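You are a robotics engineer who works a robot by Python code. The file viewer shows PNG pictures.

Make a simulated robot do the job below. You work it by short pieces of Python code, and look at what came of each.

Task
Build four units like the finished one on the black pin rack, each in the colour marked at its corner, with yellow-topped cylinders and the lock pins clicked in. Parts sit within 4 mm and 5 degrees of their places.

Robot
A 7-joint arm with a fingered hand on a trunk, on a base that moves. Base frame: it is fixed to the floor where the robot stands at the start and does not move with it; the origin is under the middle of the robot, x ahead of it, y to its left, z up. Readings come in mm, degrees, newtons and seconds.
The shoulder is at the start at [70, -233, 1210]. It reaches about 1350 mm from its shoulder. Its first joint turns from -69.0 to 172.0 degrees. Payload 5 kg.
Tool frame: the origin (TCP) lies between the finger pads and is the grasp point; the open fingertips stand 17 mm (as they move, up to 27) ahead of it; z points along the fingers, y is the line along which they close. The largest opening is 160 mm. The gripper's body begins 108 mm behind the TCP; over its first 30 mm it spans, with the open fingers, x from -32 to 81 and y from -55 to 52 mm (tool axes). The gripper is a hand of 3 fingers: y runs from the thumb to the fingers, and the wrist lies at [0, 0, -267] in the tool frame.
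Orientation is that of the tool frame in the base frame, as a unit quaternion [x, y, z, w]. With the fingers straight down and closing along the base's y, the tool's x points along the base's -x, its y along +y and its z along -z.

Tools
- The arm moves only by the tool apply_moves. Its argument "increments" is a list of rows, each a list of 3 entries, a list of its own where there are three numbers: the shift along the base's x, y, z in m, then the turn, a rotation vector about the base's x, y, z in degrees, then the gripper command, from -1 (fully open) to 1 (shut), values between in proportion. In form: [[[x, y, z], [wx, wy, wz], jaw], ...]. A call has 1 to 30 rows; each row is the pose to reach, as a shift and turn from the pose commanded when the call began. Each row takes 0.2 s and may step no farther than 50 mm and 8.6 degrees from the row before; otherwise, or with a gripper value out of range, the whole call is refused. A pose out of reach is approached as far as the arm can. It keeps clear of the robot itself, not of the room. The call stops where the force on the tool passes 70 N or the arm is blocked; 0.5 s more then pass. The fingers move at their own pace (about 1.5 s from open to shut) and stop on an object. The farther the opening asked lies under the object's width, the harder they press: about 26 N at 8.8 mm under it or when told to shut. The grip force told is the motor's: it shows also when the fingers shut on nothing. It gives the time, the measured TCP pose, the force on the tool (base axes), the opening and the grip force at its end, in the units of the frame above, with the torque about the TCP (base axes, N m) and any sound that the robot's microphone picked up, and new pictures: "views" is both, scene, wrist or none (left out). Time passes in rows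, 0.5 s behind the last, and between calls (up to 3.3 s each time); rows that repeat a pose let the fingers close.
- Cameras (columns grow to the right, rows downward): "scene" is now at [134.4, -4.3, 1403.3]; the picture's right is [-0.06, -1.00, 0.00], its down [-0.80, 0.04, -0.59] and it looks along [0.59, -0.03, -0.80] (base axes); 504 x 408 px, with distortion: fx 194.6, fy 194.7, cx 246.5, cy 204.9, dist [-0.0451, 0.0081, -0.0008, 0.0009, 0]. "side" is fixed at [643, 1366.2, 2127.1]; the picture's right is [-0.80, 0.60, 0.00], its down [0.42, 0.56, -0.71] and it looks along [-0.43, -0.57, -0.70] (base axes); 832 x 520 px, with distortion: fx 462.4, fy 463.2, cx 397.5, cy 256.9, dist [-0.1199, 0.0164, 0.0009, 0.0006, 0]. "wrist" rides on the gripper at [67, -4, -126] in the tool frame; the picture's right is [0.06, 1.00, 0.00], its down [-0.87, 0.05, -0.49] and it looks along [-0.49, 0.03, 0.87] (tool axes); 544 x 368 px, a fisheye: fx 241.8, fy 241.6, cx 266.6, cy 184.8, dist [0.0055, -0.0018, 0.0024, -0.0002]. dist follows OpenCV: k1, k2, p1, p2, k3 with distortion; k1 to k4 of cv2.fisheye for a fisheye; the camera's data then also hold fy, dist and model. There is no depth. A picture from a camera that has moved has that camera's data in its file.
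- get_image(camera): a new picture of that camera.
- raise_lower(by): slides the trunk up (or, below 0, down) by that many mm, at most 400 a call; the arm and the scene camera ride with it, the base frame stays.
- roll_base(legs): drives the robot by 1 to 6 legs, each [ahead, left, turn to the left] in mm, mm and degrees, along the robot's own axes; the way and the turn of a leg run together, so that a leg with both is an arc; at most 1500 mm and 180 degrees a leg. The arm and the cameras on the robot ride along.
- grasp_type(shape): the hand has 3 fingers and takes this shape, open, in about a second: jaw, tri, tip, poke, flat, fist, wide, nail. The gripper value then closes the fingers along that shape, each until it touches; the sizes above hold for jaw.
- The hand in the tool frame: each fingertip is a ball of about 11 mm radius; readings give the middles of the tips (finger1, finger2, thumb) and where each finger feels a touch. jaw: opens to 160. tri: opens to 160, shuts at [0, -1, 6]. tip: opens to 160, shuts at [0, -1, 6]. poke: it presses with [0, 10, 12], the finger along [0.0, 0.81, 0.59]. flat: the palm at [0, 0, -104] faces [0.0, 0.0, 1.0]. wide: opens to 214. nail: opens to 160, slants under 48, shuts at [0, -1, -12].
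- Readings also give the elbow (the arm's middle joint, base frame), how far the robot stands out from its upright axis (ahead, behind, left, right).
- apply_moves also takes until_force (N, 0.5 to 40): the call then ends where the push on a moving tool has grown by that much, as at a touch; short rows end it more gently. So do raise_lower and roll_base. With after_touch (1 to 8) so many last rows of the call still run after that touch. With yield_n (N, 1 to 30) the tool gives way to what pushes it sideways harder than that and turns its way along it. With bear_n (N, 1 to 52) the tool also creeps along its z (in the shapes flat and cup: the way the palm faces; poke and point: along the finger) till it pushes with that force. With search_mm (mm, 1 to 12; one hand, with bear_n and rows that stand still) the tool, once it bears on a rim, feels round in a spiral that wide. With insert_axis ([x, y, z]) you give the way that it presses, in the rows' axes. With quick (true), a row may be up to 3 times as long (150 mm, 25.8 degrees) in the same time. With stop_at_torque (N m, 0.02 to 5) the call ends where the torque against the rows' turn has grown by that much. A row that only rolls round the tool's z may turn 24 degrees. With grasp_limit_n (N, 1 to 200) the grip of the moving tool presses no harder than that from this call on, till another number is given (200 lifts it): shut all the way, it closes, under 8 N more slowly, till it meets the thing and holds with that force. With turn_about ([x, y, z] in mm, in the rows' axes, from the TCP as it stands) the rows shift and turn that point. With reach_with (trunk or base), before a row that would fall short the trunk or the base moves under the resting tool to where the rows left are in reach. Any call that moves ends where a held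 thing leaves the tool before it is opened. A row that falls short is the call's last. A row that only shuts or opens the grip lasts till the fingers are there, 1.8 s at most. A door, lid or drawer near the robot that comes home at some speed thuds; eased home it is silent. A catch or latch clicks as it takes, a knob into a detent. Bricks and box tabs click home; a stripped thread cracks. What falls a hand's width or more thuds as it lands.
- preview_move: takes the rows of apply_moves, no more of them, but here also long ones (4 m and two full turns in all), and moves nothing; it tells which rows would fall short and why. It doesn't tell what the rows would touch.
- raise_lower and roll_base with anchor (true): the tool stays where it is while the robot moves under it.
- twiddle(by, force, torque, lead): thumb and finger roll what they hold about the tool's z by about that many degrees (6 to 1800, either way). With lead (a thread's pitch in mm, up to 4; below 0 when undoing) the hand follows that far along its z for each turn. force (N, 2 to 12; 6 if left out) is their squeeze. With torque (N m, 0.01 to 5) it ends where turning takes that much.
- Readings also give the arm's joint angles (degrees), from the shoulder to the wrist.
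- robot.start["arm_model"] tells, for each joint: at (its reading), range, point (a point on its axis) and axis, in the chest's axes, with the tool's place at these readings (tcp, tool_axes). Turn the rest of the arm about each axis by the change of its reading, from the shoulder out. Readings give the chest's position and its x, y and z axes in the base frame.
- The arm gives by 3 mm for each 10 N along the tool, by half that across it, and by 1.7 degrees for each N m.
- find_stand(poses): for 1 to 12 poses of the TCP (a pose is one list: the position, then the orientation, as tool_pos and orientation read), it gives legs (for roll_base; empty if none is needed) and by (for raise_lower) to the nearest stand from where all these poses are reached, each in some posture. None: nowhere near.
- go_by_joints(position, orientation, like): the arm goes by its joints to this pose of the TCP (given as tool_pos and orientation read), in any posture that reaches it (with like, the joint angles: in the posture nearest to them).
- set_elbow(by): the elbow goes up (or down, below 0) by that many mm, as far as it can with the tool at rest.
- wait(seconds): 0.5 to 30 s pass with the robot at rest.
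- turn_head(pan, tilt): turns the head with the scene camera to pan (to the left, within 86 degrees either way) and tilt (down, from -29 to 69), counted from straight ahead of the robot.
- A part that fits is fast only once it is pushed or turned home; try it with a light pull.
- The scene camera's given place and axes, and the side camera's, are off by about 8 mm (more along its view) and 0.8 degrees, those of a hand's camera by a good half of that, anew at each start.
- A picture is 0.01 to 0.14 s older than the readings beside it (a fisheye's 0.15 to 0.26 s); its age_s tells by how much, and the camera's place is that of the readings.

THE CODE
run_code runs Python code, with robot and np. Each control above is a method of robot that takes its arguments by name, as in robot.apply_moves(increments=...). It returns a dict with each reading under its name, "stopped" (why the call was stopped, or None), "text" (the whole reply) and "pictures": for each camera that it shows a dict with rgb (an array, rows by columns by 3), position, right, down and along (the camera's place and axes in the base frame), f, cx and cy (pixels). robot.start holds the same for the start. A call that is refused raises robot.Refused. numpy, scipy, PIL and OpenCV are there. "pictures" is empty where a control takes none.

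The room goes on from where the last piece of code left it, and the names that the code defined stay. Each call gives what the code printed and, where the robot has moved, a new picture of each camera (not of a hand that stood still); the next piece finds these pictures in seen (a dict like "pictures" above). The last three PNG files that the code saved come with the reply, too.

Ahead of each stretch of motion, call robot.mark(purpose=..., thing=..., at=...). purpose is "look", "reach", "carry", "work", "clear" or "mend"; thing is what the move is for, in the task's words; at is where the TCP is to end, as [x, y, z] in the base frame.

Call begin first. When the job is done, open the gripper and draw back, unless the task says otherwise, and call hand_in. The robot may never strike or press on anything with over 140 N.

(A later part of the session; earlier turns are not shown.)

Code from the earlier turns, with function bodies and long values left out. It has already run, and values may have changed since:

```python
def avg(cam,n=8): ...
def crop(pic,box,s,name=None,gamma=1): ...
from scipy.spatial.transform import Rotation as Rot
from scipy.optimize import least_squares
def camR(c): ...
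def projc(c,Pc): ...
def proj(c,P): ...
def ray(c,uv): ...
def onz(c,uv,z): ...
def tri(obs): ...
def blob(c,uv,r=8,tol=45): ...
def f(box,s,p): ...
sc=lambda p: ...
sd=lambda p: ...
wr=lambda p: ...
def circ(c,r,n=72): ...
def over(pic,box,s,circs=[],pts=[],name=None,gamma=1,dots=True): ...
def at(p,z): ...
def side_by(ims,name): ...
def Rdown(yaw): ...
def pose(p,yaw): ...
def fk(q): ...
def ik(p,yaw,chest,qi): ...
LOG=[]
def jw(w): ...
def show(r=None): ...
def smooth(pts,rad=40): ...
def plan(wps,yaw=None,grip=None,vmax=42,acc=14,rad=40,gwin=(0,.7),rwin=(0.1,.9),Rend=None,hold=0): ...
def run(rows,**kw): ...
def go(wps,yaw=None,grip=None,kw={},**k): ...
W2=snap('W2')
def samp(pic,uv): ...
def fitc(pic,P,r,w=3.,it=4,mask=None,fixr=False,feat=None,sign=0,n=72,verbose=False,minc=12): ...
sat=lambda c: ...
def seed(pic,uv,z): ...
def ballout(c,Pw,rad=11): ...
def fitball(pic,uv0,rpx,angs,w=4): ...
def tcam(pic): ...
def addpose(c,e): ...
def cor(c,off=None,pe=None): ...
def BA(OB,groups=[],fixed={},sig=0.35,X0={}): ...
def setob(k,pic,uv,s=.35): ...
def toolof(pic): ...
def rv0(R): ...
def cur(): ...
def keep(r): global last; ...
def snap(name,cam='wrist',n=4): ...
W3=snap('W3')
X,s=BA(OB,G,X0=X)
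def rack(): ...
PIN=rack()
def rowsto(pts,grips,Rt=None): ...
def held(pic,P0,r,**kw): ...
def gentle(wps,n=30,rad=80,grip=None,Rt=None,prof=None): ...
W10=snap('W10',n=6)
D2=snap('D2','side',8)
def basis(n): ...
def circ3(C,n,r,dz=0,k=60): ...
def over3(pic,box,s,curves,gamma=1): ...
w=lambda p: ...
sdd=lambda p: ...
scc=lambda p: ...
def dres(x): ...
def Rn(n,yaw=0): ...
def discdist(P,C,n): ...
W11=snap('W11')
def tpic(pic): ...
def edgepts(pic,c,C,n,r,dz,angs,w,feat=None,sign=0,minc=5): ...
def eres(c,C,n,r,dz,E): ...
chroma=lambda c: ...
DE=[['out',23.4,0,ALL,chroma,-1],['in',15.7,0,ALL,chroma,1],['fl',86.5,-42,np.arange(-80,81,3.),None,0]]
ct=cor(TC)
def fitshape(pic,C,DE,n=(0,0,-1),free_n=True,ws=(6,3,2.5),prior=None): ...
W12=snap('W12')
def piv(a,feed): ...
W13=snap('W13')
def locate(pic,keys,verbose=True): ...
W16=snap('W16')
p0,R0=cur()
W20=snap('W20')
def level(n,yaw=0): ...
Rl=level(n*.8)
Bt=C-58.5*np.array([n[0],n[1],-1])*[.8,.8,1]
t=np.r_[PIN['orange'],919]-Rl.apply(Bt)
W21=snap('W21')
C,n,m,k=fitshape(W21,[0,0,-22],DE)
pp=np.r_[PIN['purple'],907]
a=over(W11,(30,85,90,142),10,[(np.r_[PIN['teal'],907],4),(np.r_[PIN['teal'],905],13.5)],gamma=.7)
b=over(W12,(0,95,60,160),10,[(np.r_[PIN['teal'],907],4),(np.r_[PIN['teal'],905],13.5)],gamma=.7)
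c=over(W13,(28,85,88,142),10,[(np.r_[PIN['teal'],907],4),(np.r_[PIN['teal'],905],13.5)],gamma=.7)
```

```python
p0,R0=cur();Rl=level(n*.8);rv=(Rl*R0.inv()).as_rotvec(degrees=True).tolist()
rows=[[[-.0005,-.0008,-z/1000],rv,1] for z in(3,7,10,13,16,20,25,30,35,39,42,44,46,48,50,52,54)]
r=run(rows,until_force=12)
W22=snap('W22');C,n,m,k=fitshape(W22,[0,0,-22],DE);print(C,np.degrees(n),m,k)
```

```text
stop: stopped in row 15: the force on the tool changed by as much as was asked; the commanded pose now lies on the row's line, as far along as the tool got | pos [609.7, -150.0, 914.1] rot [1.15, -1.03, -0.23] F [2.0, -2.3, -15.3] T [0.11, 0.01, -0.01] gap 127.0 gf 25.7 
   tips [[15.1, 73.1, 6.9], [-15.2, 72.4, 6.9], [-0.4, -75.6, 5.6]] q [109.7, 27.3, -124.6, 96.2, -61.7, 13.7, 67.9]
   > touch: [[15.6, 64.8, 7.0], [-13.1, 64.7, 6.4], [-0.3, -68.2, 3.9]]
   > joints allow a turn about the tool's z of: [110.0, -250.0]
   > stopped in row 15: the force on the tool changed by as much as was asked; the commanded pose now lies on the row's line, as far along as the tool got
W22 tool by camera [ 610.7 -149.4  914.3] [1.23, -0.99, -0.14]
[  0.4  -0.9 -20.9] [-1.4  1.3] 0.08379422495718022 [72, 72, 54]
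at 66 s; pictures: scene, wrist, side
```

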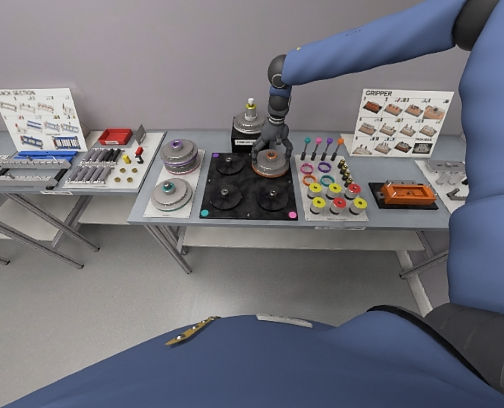

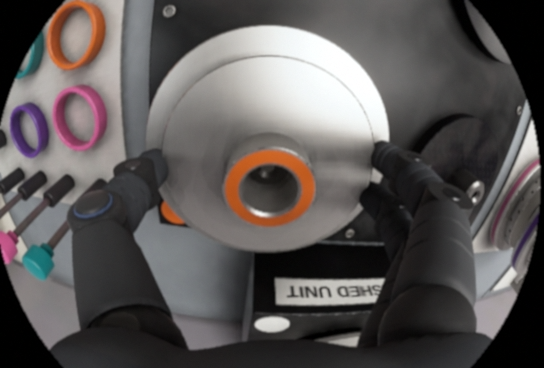

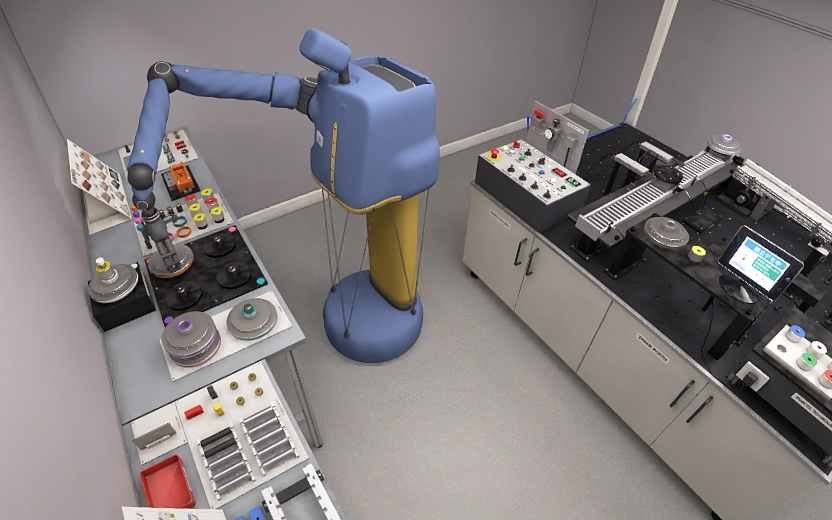

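```python
robot.mark(purpose="clear",thing="orange disc",at=[610,-149,965])
r=run([[[0,0,-.003],[0,0,0],1],[[0,0,-.0045],[0,0,0],1],[[0,0,-.0045],[0,0,0],jw(148)]])
W23=snap('W23');C,n,m,k=fitshape(W23,[0,0,-22],DE);p0,R0=cur();print(C,np.degrees(n),m,k,'hub world',p0+R0.apply(C))
robot.mark(purpose="reach",thing="teal disc",at=[463,290,891])
r=go([(p0[0],p0[1],985),(500,130,985),(463.3,290,975),(463.3,290,922)],yaw=0,vmax=45,acc=14,rad=35,hold=1)
W24=snap('W24');crop(W24,(130,10,420,280),4,'a.png')
```

```text
stop: None | pos [610.2, -149.9, 910.3] rot [0.69, -1.03, 0.0] F [0.5, -1.5, 2.2] T [0.03, -0.01, -0.05] gap 148.7 gf 0.0 
   tips [[14.7, 85.8, 6.4], [-14.9, 85.2, 6.3], [0.7, -89.7, 4.1]] q [109.2, 26.8, -124.7, 95.8, -61.9, 13.4, 67.9]
   > touch: [[16.2, 83.1, 15.1], [-14.9, 85.1, 15.9], [0.4, -86.1, 14.4]]
   > joints allow a turn about the tool's z of: [110.0, -250.0]
W23 tool by camera [ 610.6 -148.3  910.4] [0.61, -1.02, -0.25]
[ -0.2  -2.  -25.1] [-1.4  0.5] 0.0719494334958306 [72, 72, 54] hub world [ 610.4 -150.5  935.5]
stop: None | pos [462.2, 288.5, 922.2] rot [0.0, -0.11, 0.0] F [-0.9, 0.8, -0.2] T [-0.02, 0.02, -0.02] gap 148.7 gf 0.1 
   tips [[15.0, 84.1, 6.9], [-14.9, 85.2, 6.3], [0.0, -86.1, 4.9]] q [105.6, -8.8, -112.1, 87.4, -66.2, 16.1, 97.0]
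   > joints allow a turn about the tool's z of: [80.0, -170.0]
W24 tool by camera [462.1 288.9 922. ] [0.06, -0.08, -0.01]
at 72 s; pictures: scene, wrist, side, a.png
```

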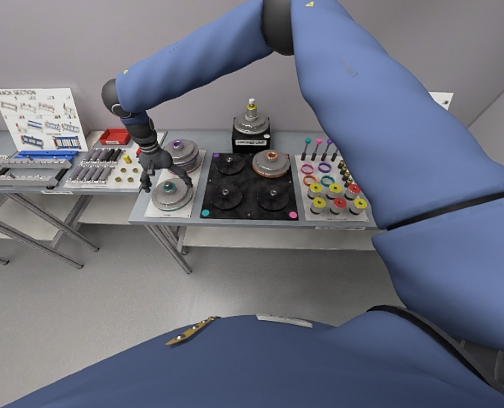

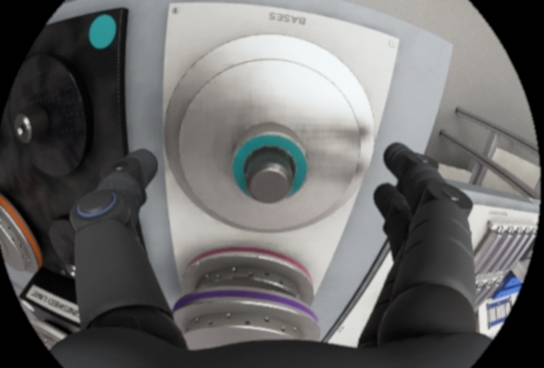

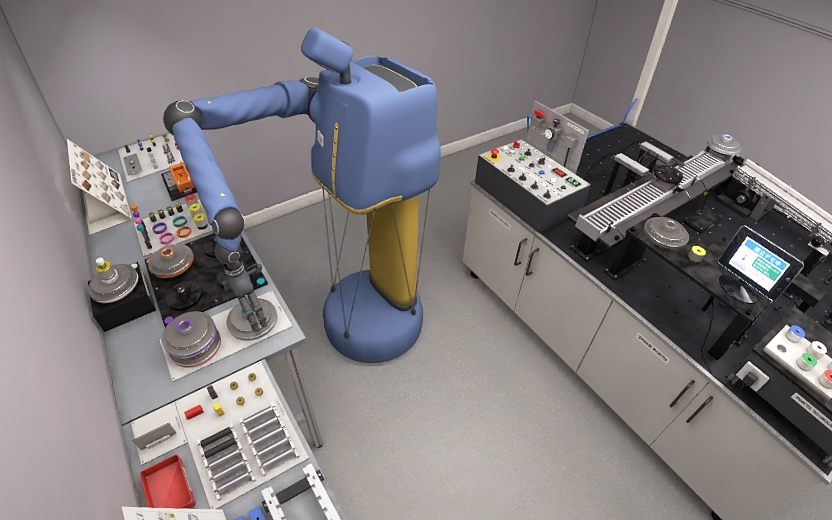

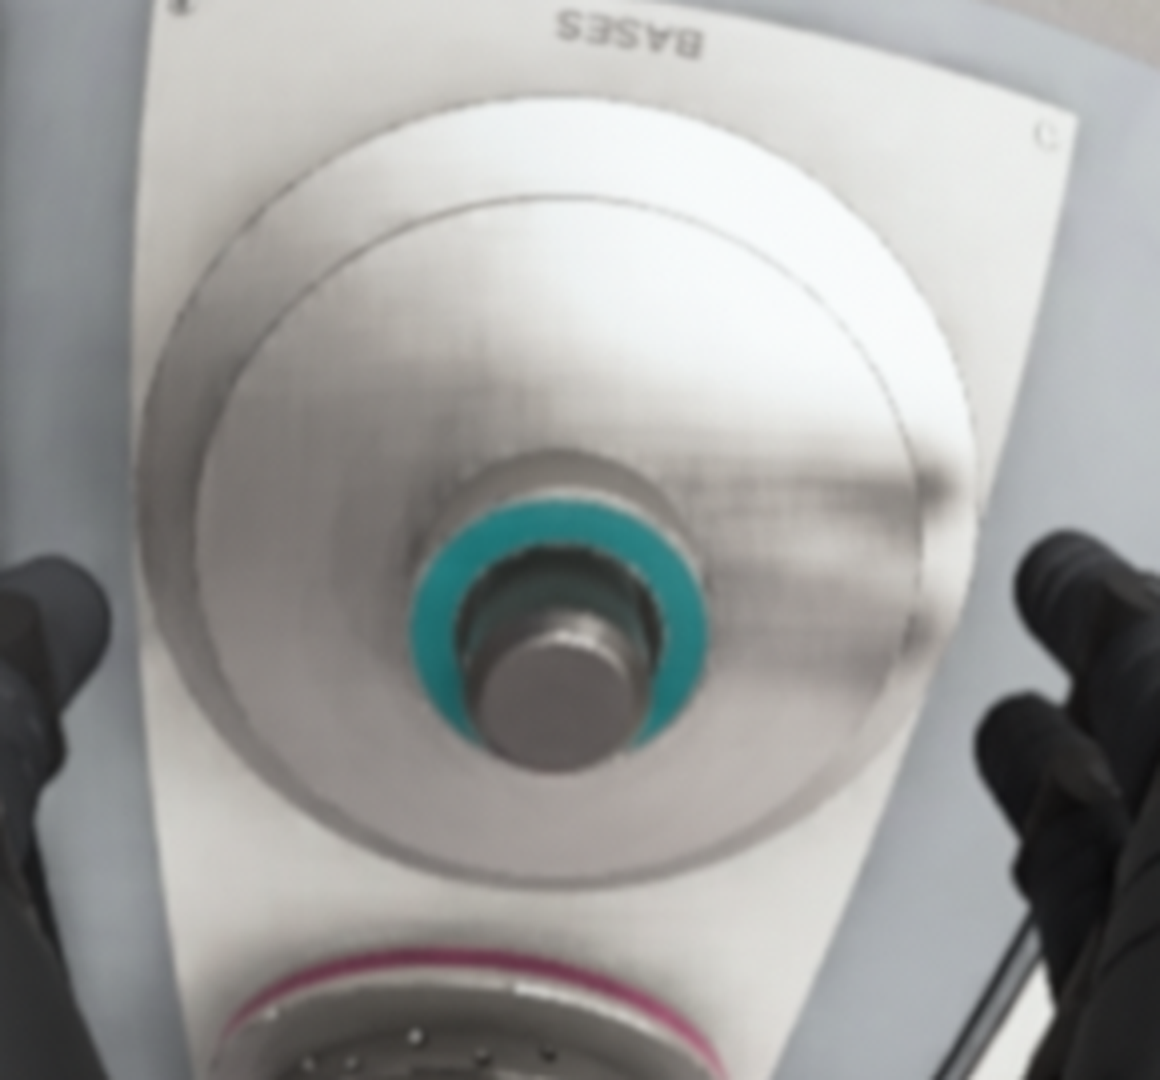

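```python
DEp=[['out',DE[0][1],0,np.arange(-125,126,5.),chroma,-1],['in',DE[1][1],0,np.arange(-80,81,5.),chroma,1],DE[2]]
def disc_pick(pic,C0,DEx,lift):
    p0,R0=cur();nt=R0.inv().apply([0,0,1])
    C,n,m,k=fitshape(pic,C0,DEx,n=nt,free_n=False);Cw=p0+R0.apply(C);print('hub in tool',C,'world',Cw,m,k)
    g=Cw+[0,.3,-23.0];dz=p0[2]-g[2]
    rows=rowsto([g+[0,0,dz*u] for u in(.7,.3,.08,0,0,0,0)],[jw(146)]*4+[jw(138),1,1])
    r=run(rows)
    w=snap('tmp');C,n,m,k=fitshape(w,[0,0,-23],DEx);print('gripped',C,np.degrees(n),m,k)
    return Cw
def lift_rows(H,vmax=9):
    zs=[1,2.5,4.5,7,10];v=3
    while zs[-1]<H-8: v=min(v+2,vmax);zs.append(zs[-1]+v)
    zs=np.array(zs);zs[5:]=10+(zs[5:]-10)*(H-5-10)/(zs[-1]-10);zs=np.r_[zs,H-1.5,H,H]
    return [[[0,0,float(z)/1000],[0,0,0],1] for z in zs]
Cw=disc_pick(W24,[-1,0,8],DEp,0)
```

```text
hub in tool [-0.9 -0.8  8.2] world [463.  288.1 913.8] 0.21032873174567884 [51, 33, 54]
stop: None | pos [465.0, 288.5, 891.4] rot [0.11, -0.23, 0.0] F [-0.9, 1.9, 5.4] T [0.03, -0.01, 0.01] gap 139.3 gf 25.5 
   tips [[14.6, 78.6, 8.2], [-15.1, 78.6, 7.1], [-0.2, -76.1, 6.5]] q [103.3, -9.2, -113.3, 86.3, -65.3, 14.2, 96.4]
   > mean force: [-0.12, 1.07, 5.26]
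   > touch: [[9.8, 84.0, 17.4], [-12.5, 86.2, 17.3], [4.4, -78.5, 15.1]]
   > joints allow a turn about the tool's z of: [80.0, -170.0]
tmp tool by camera [466.3 289.6 891.8] [0.13, -0.17, -0.1]
gripped [  1.1   0.2 -22.5] [-0.5  0.3] 0.15395867658452433 [51, 33, 53]
at 74 s; pictures: scene, wrist, side
```

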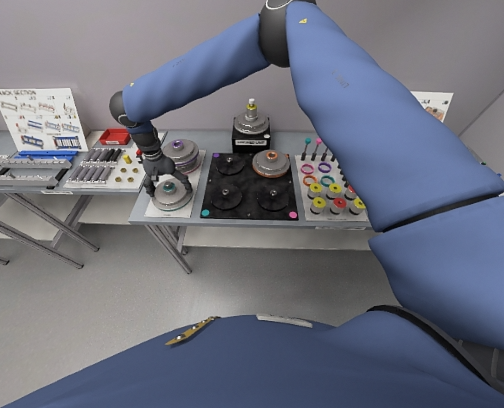

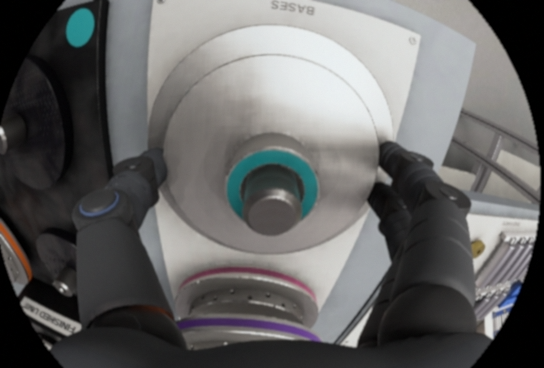

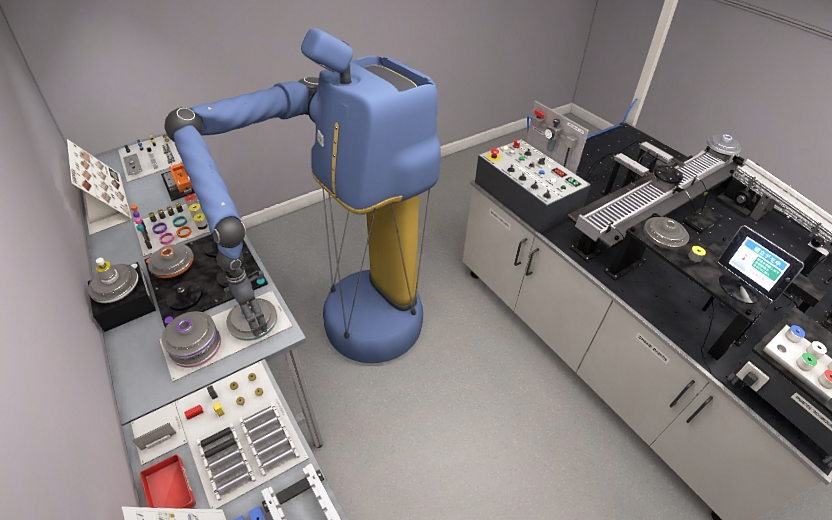

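```python
robot.mark(purpose="carry",thing="teal disc",at=[433,59,914])
r=run([[[-.0009,0,z/1000],[0,0,0],1] for z in(1.2,2.2,2.6,2.6,3.5,5,7,9,11.5,14,15,15)])
w=snap('tmp');C,n,m,k=fitshape(w,[0,0,-23],DEp);print('lifted',C,np.degrees(n),m,k)
```

```text
stop: None | pos [462.4, 288.0, 899.1] rot [-0.11, -0.11, 0.0] F [0.8, 0.2, -17.7] T [-0.05, -0.05, -0.02] gap 131.7 gf 26.1 
   tips [[15.4, 75.7, 8.1], [-15.5, 73.5, 6.9], [0.2, -74.5, 6.4]] q [104.7, -9.1, -113.3, 87.2, -65.1, 15.2, 97.1]
   > touch: [[14.8, 68.0, 7.5], [-12.0, 67.5, 7.5], [0.8, -64.4, 5.0]]
   > joints allow a turn about the tool's z of: [80.0, -170.0]
tmp tool by camera [463.9 287.7 899.8] [0.01, -0.08, -0.04]
lifted [  1.6   1.2 -19.5] [-0.6  1.3] 0.1661094534767923 [51, 33, 54]
at 76 s; pictures: scene, wrist, side
```

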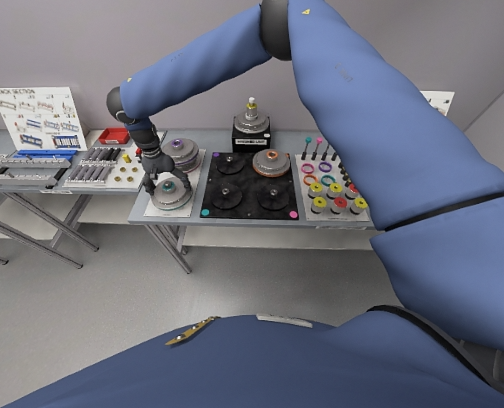

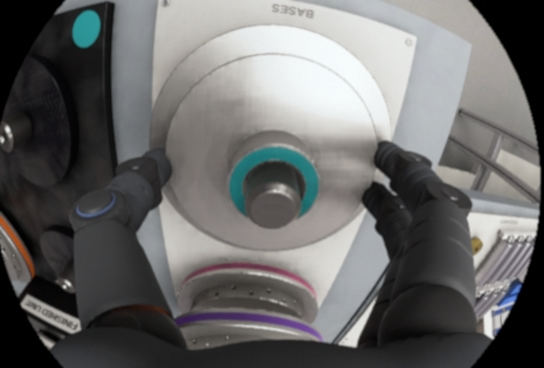

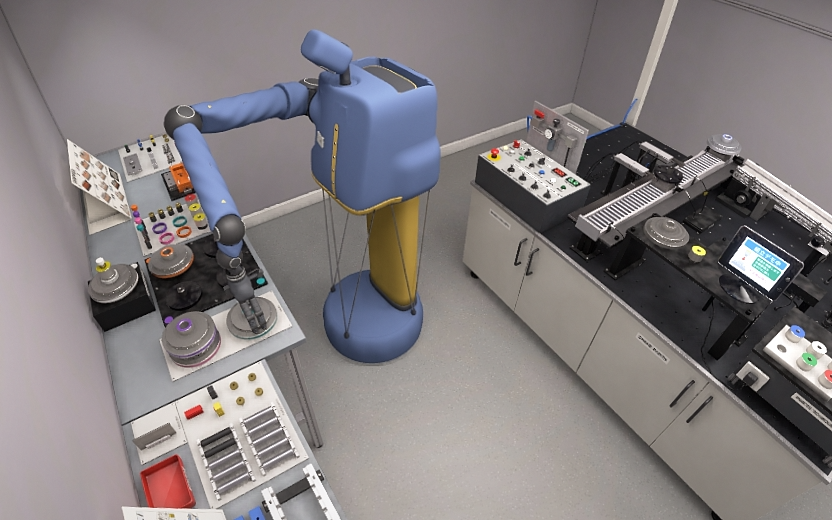

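```python
robot.mark(purpose="mend",thing="teal disc",at=[462,288,890])
rows=[[[0,0,z/1000],[0,0,0],1] for z in(-4,-8,-11)]+[[[0,0,-.0115],[0,0,0],jw(137)],[[-.0012,.0008,-.0125],[0,0,0],jw(137)]]
r=run(rows)
w=snap('tmp');C,n,m,k=fitshape(w,[0,0,-23],DEp);print('open',C,np.degrees(n),m,k)
```

```text
stop: None | pos [464.5, 289.1, 891.7] rot [0.11, -0.11, -0.11] F [0.4, 0.2, 2.8] T [0.14, 0.02, -0.03] gap 135.1 gf 0.0 
   tips [[15.1, 77.1, 6.7], [-14.6, 75.3, 7.1], [-0.4, -77.9, 6.3]] q [104.0, -9.3, -113.5, 86.7, -64.9, 14.8, 96.9]
   > touch: [[17.2, 82.8, 16.9], [-11.6, 83.3, 18.0], [0.5, -72.6, 11.8]]
   > joints allow a turn about the tool's z of: [80.0, -170.0]
tmp tool by camera [464.7 288.7 892.5] [0.17, -0.06, -0.21]
open [  1.4  -0.6 -21.8] [-0.5  0.3] 0.18378802498905 [51, 33, 54]
at 78 s; pictures: scene, wrist, side
```

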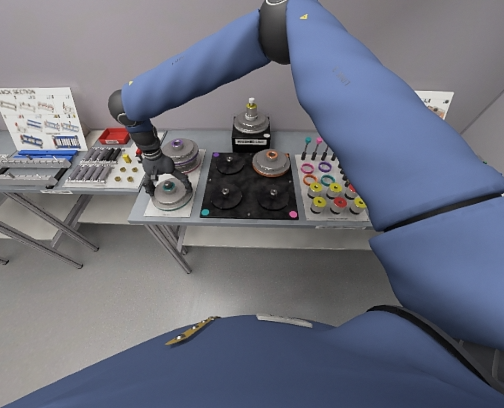

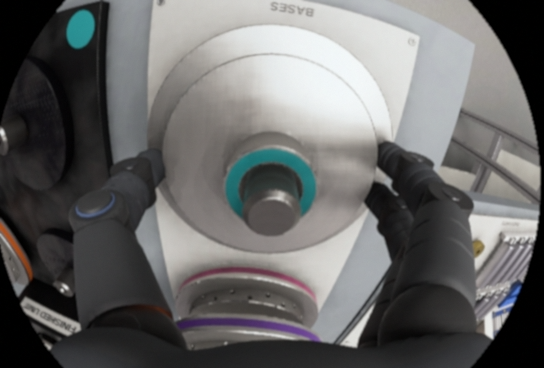

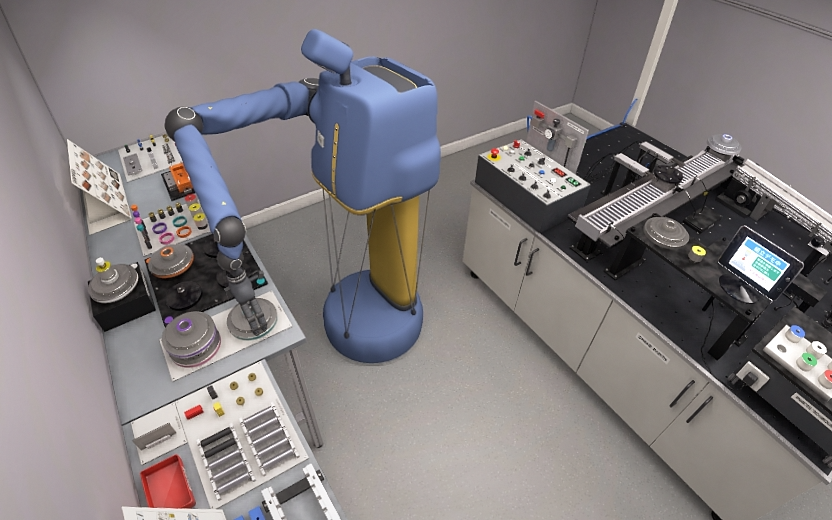

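```python
robot.mark(purpose="carry",thing="teal disc",at=[463,289,980])
r=run([[[-.001,0,0],[0,0,0],1]]*2+[[[-.001,0,z/1000],[0,0,0],1] for z in(1,2.5,4,6,8,10.5,13,15,16,16)])
w=snap('tmp');C,n,m,k=fitshape(w,[0,0,-22],DEp);print('lifted',C,np.degrees(n),m,k)
```

```text
stop: stopped in row 12: the held thing left the tool; the commanded pose is now the measured one | pos [461.4, 288.8, 915.1] rot [0.0, -0.11, 0.0] F [-1.1, -0.2, -0.2] T [-0.02, -0.01, 0.0] gap 74.0 gf 0.0 
   tips [[14.7, 42.2, 5.6], [-15.1, 42.2, 6.0], [1.2, -54.7, 5.2]] q [105.1, -8.9, -112.1, 87.3, -66.2, 15.7, 97.0]
   > joints allow a turn about the tool's z of: [80.0, -170.0]
   > stopped in row 12: the held thing left the tool; the commanded pose is now the measured one
tmp tool by camera [461.6 289.2 915.2] [0.04, -0.13, -0.02]
lifted [-1.9 -0.1 -2.6] [0.3 0.2] 0.16404253549669845 [43, 33, 53]
at 83 s; pictures: scene, wrist, side
```

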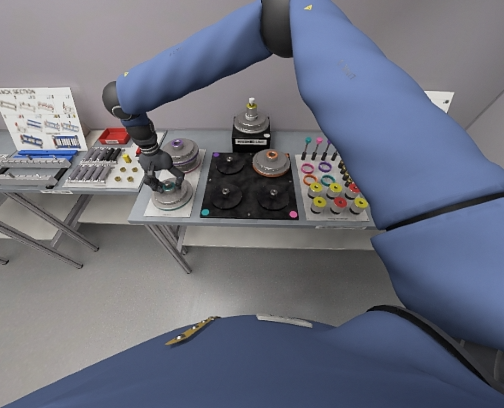

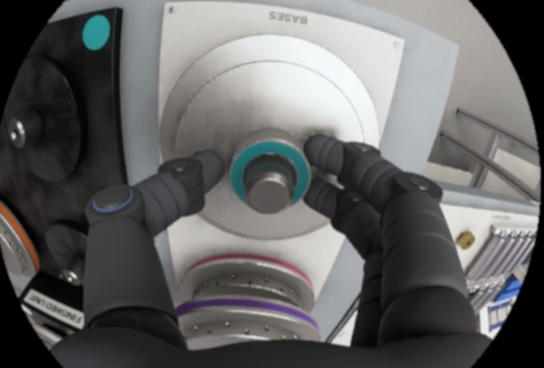

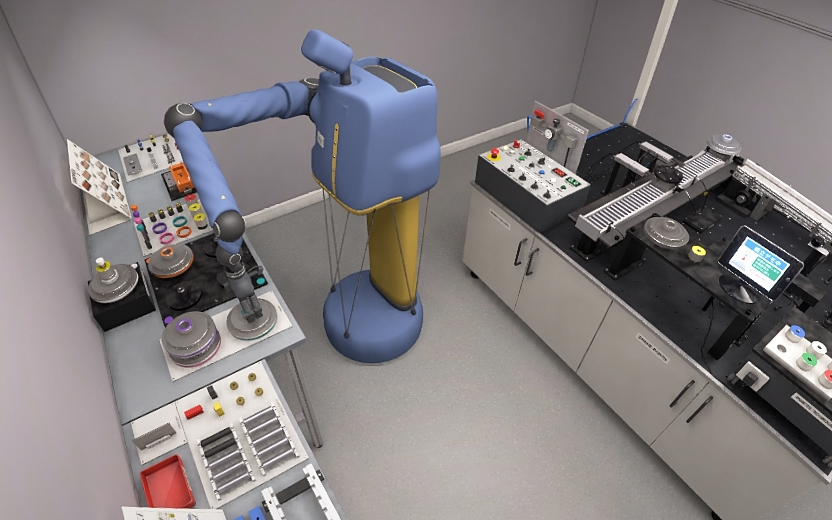

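```python
for l in LOG:
    print(l['clock'],l['tool_pos'],l['force'][2],l['finger_gap'],l['grasp_force'],l['trunk travel left (down, up)'],l['chest position'],(l['stopped'] or '')[:40])
print(LOG[-1]['text'])
```

```text
9.5 [457.8, 292.2, 1032.6] 0.3 83.7 0.0 [-690.0, 250.0] [-204.9, -0.6, 1300.4] 
13.5 [462.5, 288.3, 966.1] 0.2 73.6 0.1 [-692.0, 248.0] [-204.9, -1.6, 1301.2] stopped in row 10: the force on the tool
15.3 [462.7, 290.1, 968.2] -0.2 42.1 25.9 [-692.0, 248.0] [-204.9, -1.4, 1301.2] 
16.6 [462.7, 287.3, 1015.6] -0.2 10.8 26.2 [-692.0, 248.0] [-204.5, 0.8, 1301.3] stopped in row 5: the held thing left th
20.2 [463.7, 288.1, 966.2] 0.4 40.7 26.1 [-692.0, 248.0] [-205.4, -1.4, 1301.0] 
22.9 [462.9, 288.2, 969.9] -17.7 40.1 26.4 [-692.0, 248.0] [-203.1, -0.1, 1299.8] 
24.4 [462.9, 288.2, 969.8] -18.8 40.1 26.0 [-692.0, 248.0] [-203.1, -0.1, 1299.8] 
26.5 [463.0, 287.4, 973.4] -17.6 40.1 25.8 [-692.0, 248.0] [-203.1, -0.1, 1299.8] 
28.7 [472.4, 229.6, 984.9] 0.5 6.5 0.0 [-692.0, 248.0] [-204.8, 0.9, 1301.3] stopped in row 9: the held thing left th
31.1 [480.0, 179.7, 975.7] 0.3 73.3 0.1 [-692.0, 248.0] [-203.9, -4.5, 1300.6] 
33.6 [476.5, 199.3, 942.6] 0.2 67.8 0.0 [-691.0, 249.0] [-203.8, -4.1, 1300.2] stopped in row 6: the force on the tool 
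35.0 [477.5, 199.5, 943.2] 0.7 43.4 25.8 [-691.0, 249.0] [-203.7, -4.3, 1300.2] 
37.9 [477.0, 203.2, 959.5] -11.4 40.4 25.9 [-691.0, 249.0] [-203.8, -3.3, 1301.2] 
41.8 [473.0, 218.0, 998.4] -17.8 39.0 25.8 [-691.0, 249.0] [-203.3, -0.6, 1301.4] 
45.6 [462.4, 288.6, 1005.4] 0.4 11.6 0.0 [-692.0, 248.0] [-204.8, -0.9, 1300.3] stopped in row 14: the held thing left t
49.6 [462.7, 288.7, 949.3] 2.6 147.2 0.1 [-692.0, 248.0] [-204.7, -1.0, 1300.3] stopped in row 14: the force on the tool
50.9 [463.6, 287.5, 950.7] 3.1 133.0 25.8 [-692.0, 248.0] [-205.1, -1.2, 1300.3] 
53.6 [464.7, 288.2, 964.6] -17.8 128.6 26.1 [-692.0, 248.0] [-202.5, -0.5, 1300.8] 
54.6 [465.4, 288.6, 981.5] -17.8 128.6 25.5 [-692.0, 248.0] [-202.5, -0.4, 1300.8] 
56.4 [469.9, 244.3, 981.7] -17.5 128.6 25.7 [-692.0, 248.0] [-204.6, -1.2, 1300.7] 
62.1 [612.9, -148.5, 955.2] -17.7 128.5 26.2 [-692.0, 248.0] [-202.8, -6.1, 1302.7] 
65.6 [609.7, -150.0, 914.1] -15.3 127.0 25.7 [-692.0, 248.0] [-202.6, -4.6, 1302.6] stopped in row 15: the force on the tool
67.5 [610.2, -149.9, 910.3] 2.2 148.7 0.0 [-692.0, 248.0] [-205.1, -4.5, 1301.9] 
71.8 [462.2, 288.5, 922.2] -0.2 148.7 0.1 [-692.0, 248.0] [-205.1, -0.6, 1302.7] 
73.7 [465.0, 288.5, 891.4] 5.4 139.3 25.5 [-692.0, 248.0] [-205.5, -0.7, 1302.7] 
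76.2 [462.4, 288.0, 899.1] -17.7 131.7 26.1 [-692.0, 248.0] [-202.7, 0.1, 1298.1] 
78.1 [464.5, 289.1, 891.7] 2.8 135.1 0.0 [-692.0, 248.0] [-204.9, -0.4, 1298.9] 
81.3 [461.4, 288.8, 915.1] -0.2 74.0 0.0 [-690.0, 250.0] [-204.7, -0.3, 1298.8] stopped in row 12: the held thing left t
clock: 81.3
tool_pos: [461.4, 288.8, 915.1]
orientation: [0.0, 1.0, 0.0, 0.001]
force: [-1.1, -0.2, -0.2]
torque: [-0.02, -0.01, 0.0]
finger_gap: 74.0
grasp_force: 0.0
shape: jaw
fingertips: [[14.7, 42.2, 5.6], [-15.1, 42.2, 6.0], [1.2, -54.7, 5.2]]
joint angles: [105.1, -8.9, -112.1, 87.3, -66.2, 15.7, 97.0]
elbow: [393.2, -109.9, 1428.0]
joints allow a turn about the tool's z of: [80.0, -170.0]
trunk travel left (down, up): [-690.0, 250.0]
robot x, y, heading: [-213.7, 1.8, 0.3]
stands out: [724.0, 280.0, 370.0, 313.0]
chest position: [-204.7, -0.3, 1298.8]
chest axes: [[1.0, 0.0054, -0.0049], [-0.0054, 1.0, 0.0004], [0.0049, -0.0003, 1.0]]
head pan, tilt: [-3.2, 53.4]
stopped in row 12: the held thing left the tool; the commanded pose is now the measured one
at 83 s; pictures: none, as the robot has not moved
```

```python
W25=snap('W25',n=6)
np.set_printoptions(precision=2)
for pic in(W24,W25):
    locate(pic,['dteal']);p0,R0=cur();nt=R0.inv().apply([0,0,1])
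    for DEx in(DEp,[['out',DE[0][1],0,np.arange(-60,61,4.),chroma,-1],DEp[1],DEp[2]]):
        C,n,m,k=fitshape(pic,[-1,0,p0[2]-914],DEx,n=nt,free_n=False);print(C,p0+R0.apply(C),m,k)
    fitc(pic,[463.3,289,934],11.5,w=4,verbose=True,feat=lambda c:c.mean(1),mask=lambda a:(a<60)|(a>300))
np.set_printoptions(precision=1)
over3(tpic(W25),(130,10,420,280),4,[circ3(C,[0,0,-1],23.4),circ3(C,[0,0,-1],67,-22),circ3(C,[0,0,-1],DE[2][1],DE[2][2])]).save('a.png')
D3=snap('D3','side');side_by([crop(D2,(215,285,285,345),10),crop(D3,(215,285,285,345),10)],'b.png')
```

```text
W25 tool by camera [461.  290.5 914.7] [0.11, -0.19, -0.11]
located by ['dteal'] [-0.04  0.26 -0.19] -> [462.03 289.22 921.81] [0.08, -0.08, -0.01] res [ 0.05 -0.01]
[-0.92 -0.8   8.25] [462.97 288.43 913.56] 0.21215350722610032 [51, 33, 54]
[-0.96 -0.95  7.44] [463.   288.28 914.37] 0.26993399015018726 [31, 33, 54]
fit [455.69 287.86 934.  ] 18.64 n 24 med 0.22
located by ['dteal'] [ 0.23 -0.02 -0.03] -> [461.28 290.51 914.71] [0.11, -0.2, -0.1] res [0.01 0.04]
[-2.34 -0.7  -0.46] [463.62 289.8  915.18] 0.21590160327398827 [51, 33, 54]
[-2.18 -0.77 -1.29] [463.45 289.73 916.01] 0.2090305753285785 [31, 33, 54]
fit [462.67 288.64 934.  ] 13.54 n 24 med 0.1
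at 83 s; pictures: a.png, b.png
```

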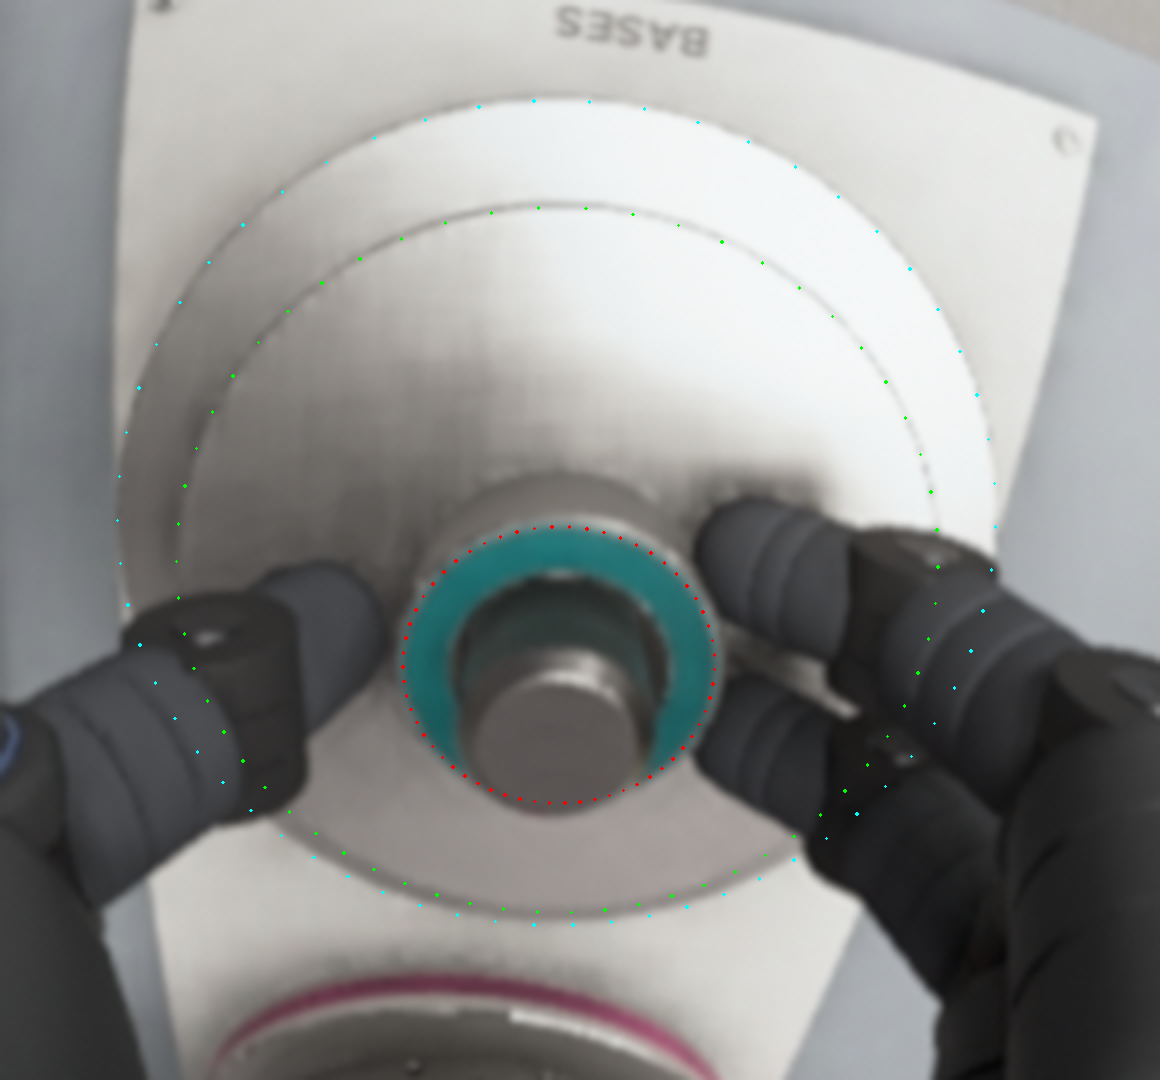

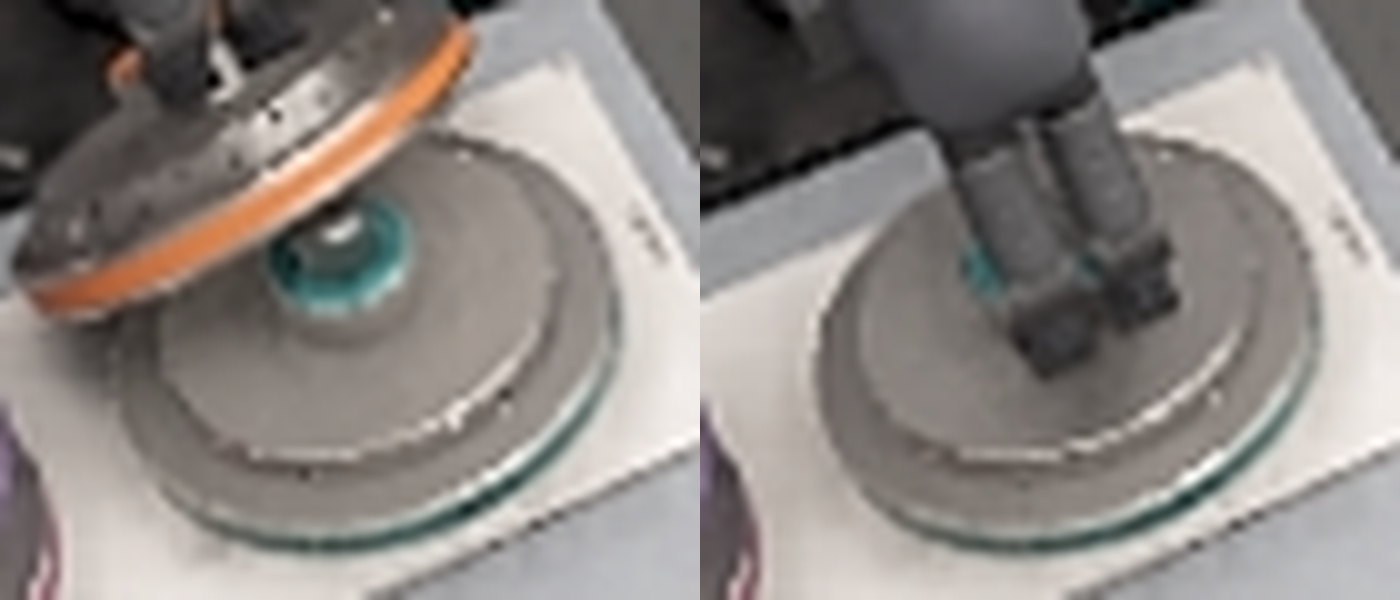

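```python
p0,R0=cur();Cw=p0+R0.apply([-2.2,-.7,-.8]);g=Cw+[-.2,0,-22.3]
robot.mark(purpose="mend",thing="teal disc",at=g.tolist())
r=run(rowsto([g+[0,0,d] for d in(23,22.5,21,15,7,2,0,0)],[jw(w_) for w_ in(96,118,140,146,146,146,146,146)]))
w=snap('tmp');C,n,m,k=fitshape(w,[0,0,-22],DEp);print('open',C,np.degrees(n),m,k)
```

```text
stop: None | pos [463.4, 288.7, 892.5] rot [0.0, -0.11, 0.0] F [-0.5, 0.0, 0.3] T [-0.01, 0.01, -0.02] gap 146.3 gf 0.0 
   tips [[14.8, 83.3, 7.1], [-15.1, 83.9, 7.6], [0.0, -85.2, 5.0]] q [103.6, -9.1, -113.0, 86.7, -65.7, 14.4, 96.6]
   > joints allow a turn about the tool's z of: [80.0, -170.0]
tmp tool by camera [462.3 288.4 891.3] [-0.0, -0.09, -0.15]
open [ -1.4   0.9 -21.9] [-0.5  0.2] 0.1952373831492833 [51, 33, 54]
at 86 s; pictures: scene, wrist, side
```

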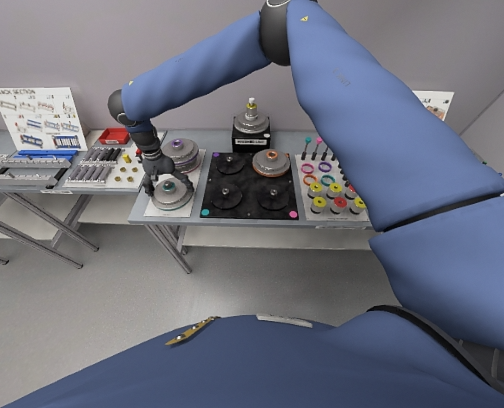

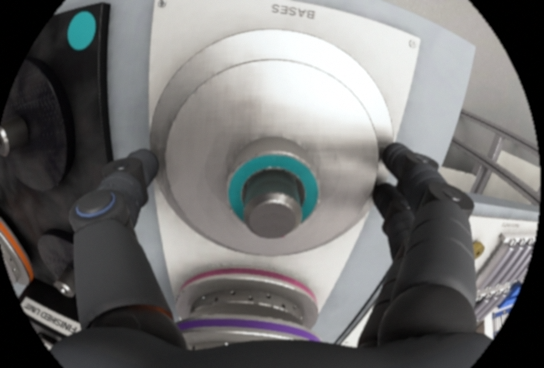

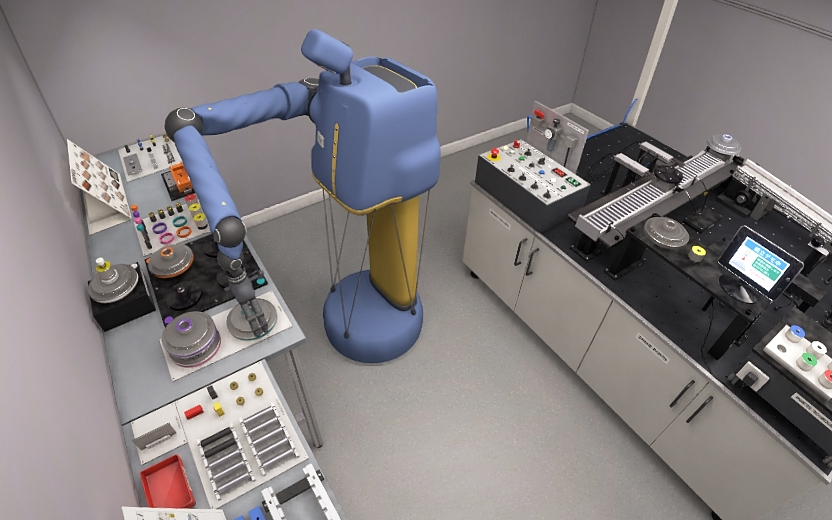

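```python
d=[.0012,.0008,0]
r=run([[d,[0,0,0],jw(141)],[d,[0,0,0],jw(137)],[d,[0,0,0],1],[d,[0,0,0],1],[d,[0,0,0],1]])
w=snap('tmp');C,n,m,k=fitshape(w,[0,0,-22],DEp);print('closed',C,np.degrees(n),m,k)
```

```text
stop: None | pos [463.1, 287.8, 893.2] rot [0.34, -0.23, -0.11] F [-1.1, -1.5, 2.7] T [0.25, 0.01, -0.01] gap 134.1 gf 25.6 
   tips [[15.2, 74.4, 7.5], [-14.8, 75.3, 8.0], [-0.6, -73.8, 5.6]] q [103.5, -8.9, -112.9, 86.7, -65.5, 14.3, 96.5]
   > mean force: [-0.22, -1.21, 3.04]
   > touch: [[15.2, 69.2, 9.7], [-12.6, 71.2, 10.7], [1.6, -66.3, 5.2]]
   > joints allow a turn about the tool's z of: [80.0, -170.0]
tmp tool by camera [463.5 287.8 893.9] [0.35, -0.14, -0.1]
closed [  0.5   1.  -21. ] [-0.6  0.4] 0.19548083433993663 [51, 33, 54]
at 87 s; pictures: scene, wrist, side
```

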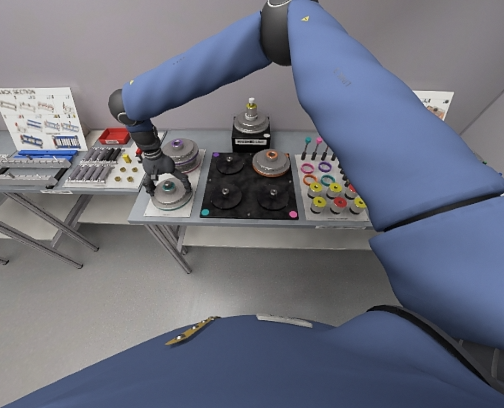

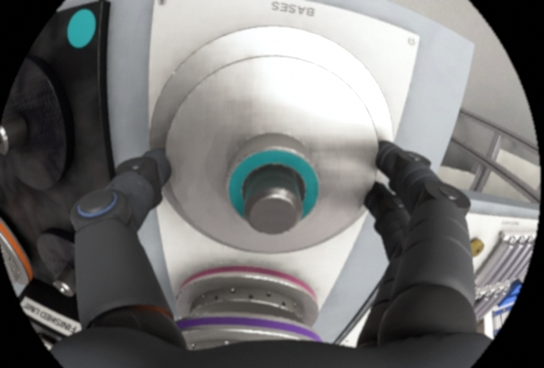

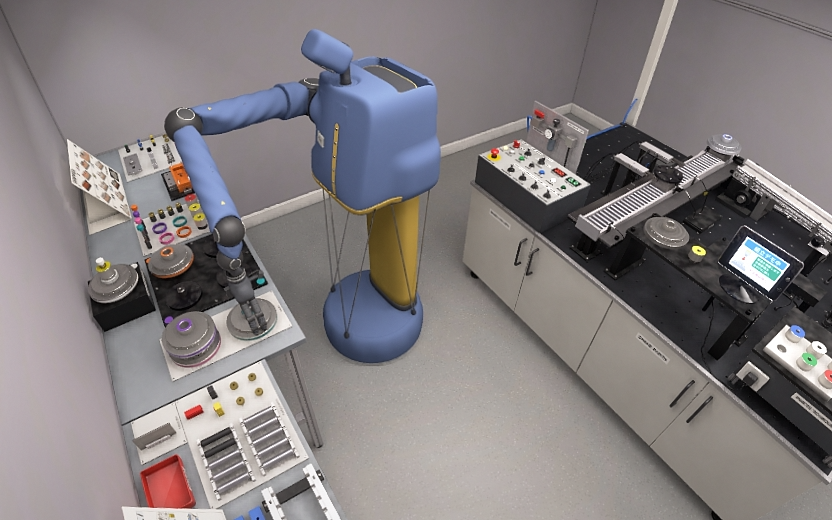

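```python
robot.mark(purpose="carry",thing="teal disc",at=[463,289,980])
r=run([[[0,0,z/1000],[0,0,0],1] for z in(1,2,3,4.2,5.5,7,8.5,10,12,14,15.5,16,16,16)])
w=snap('tmp');C,n,m,k=fitshape(w,[0,0,-21],DEp);print('lifted',C,np.degrees(n),m,k)
```

```text
stop: stopped in row 14: the held thing left the tool; the commanded pose is now the measured one | pos [465.0, 288.8, 909.5] rot [-0.11, -0.11, -0.11] F [0.0, -2.9, -4.0] T [0.0, -0.01, 0.01] gap 45.8 gf 26.4 
   tips [[14.5, 32.1, 5.2], [-15.2, 30.3, 5.6], [0.2, -31.4, 3.1]] q [104.5, -8.9, -112.0, 86.7, -66.7, 15.3, 96.4]
   > mean force: [-0.28, 0.26, 1.4]
   > touch: [[10.2, 24.5, 4.9], [-9.5, 23.1, 5.4], [1.1, -23.2, 2.7]]
   > joints allow a turn about the tool's z of: [80.0, -180.0]
   > stopped in row 14: the held thing left the tool; the commanded pose is now the measured one
tmp tool by camera [464.9 288.  908.6] [-0.07, -0.08, -0.2]
lifted [ 1.7  1.5 -5.4] [-0.9  0.2] 0.13922930039694242 [51, 33, 54]
at 90 s; pictures: scene, wrist, side
```

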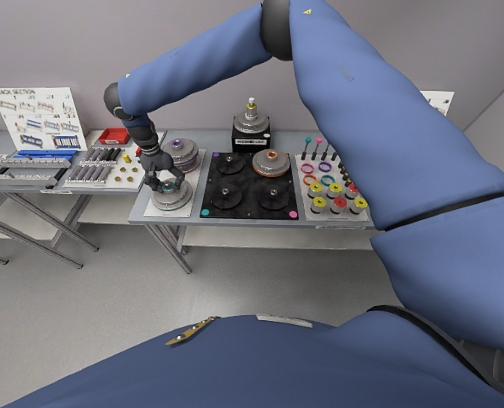

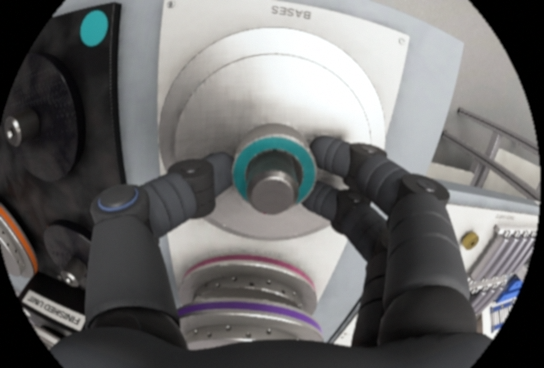

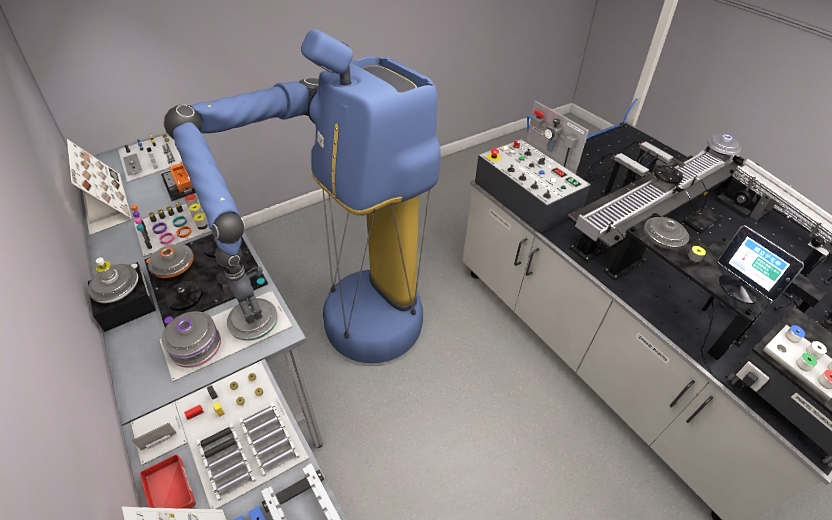

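```python
lum=lambda c:c.mean(1)
np.set_printoptions(precision=2)
vs=[]
for pic,C0,DEx in((W2,[-4,-2,58],DE),(W3,[0,0,-6],DE),(W11,[0,-2,30],DE),(W16,[0,0,-24],DE),(W21,[0,0,-21],DE),(W24,[-1,-1,8],DEp)):
    C,n,m,k=fitshape(pic,C0,DEx);vs.append((pic,C,np.r_[n,-1]))
Cw12=None
def prof(r0,dz0,angs,feat,sign,w=3,views=vs,fixr=None):
    y=np.array([r0,dz0],float)
    for it in range(3):
        Es=[edgepts(p,ct,C,n,y[0],y[1],angs,w,feat,sign,minc=2) for p,C,n in views]
        s=least_squares(lambda y:np.concatenate([eres(ct,C,n,y[0],y[1],E) for (p,C,n),E in zip(views,Es) if len(E)]+([[(y[0]-fixr)*100]] if fixr else [])),y,loss='cauchy',f_scale=.3);y=s.x
    return y,np.median(abs(s.fun)),[len(E) for E in Es]
print('hub base',prof(24.7,-24,np.arange(-40,41,4.),lum,1,views=vs[1:],fixr=24.7))
print('step edge',prof(67,-24,np.arange(-70,71,3.),lambda c:-np.abs(np.gradient(c.mean(1))),0,views=vs[1:2]+vs[3:]))
np.set_printoptions(precision=1)
p0,R0=toolof(W12);Cw=p0+R0.apply([-.3,.1,-6.2]);nw=R0.apply([0,0,-1])
cv=[circ3(Cw,nw,23.4),circ3(Cw,nw,24.7,-25),circ3(Cw,nw,67,-25),circ3(Cw,nw,67,-39.5),circ3(Cw,nw,86,-39.5),circ3(Cw,nw,86,-58.5)]
over3(W10,(190,20,380,180),7,cv).save('a.png')
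h=np.array([667.4,273.3,973.7]);cv=[circ3(h,[0,0,1],*a) for a in((23.4,0),(24.7,-25),(67,-25),(67,-39.5),(86,-39.5),(86,-58.5))]
over3(W11,(210,200,360,335),8,cv).save('b.png')
```

```text
hub base (array([ 24.7 , -24.92]), np.float64(0.2939590423856592), [21, 16, 21, 20, 21])
step edge (array([ 67.42, -23.95]), np.float64(0.303090116447541), [37, 37, 39, 34])
at 90 s; pictures: a.png, b.png
```

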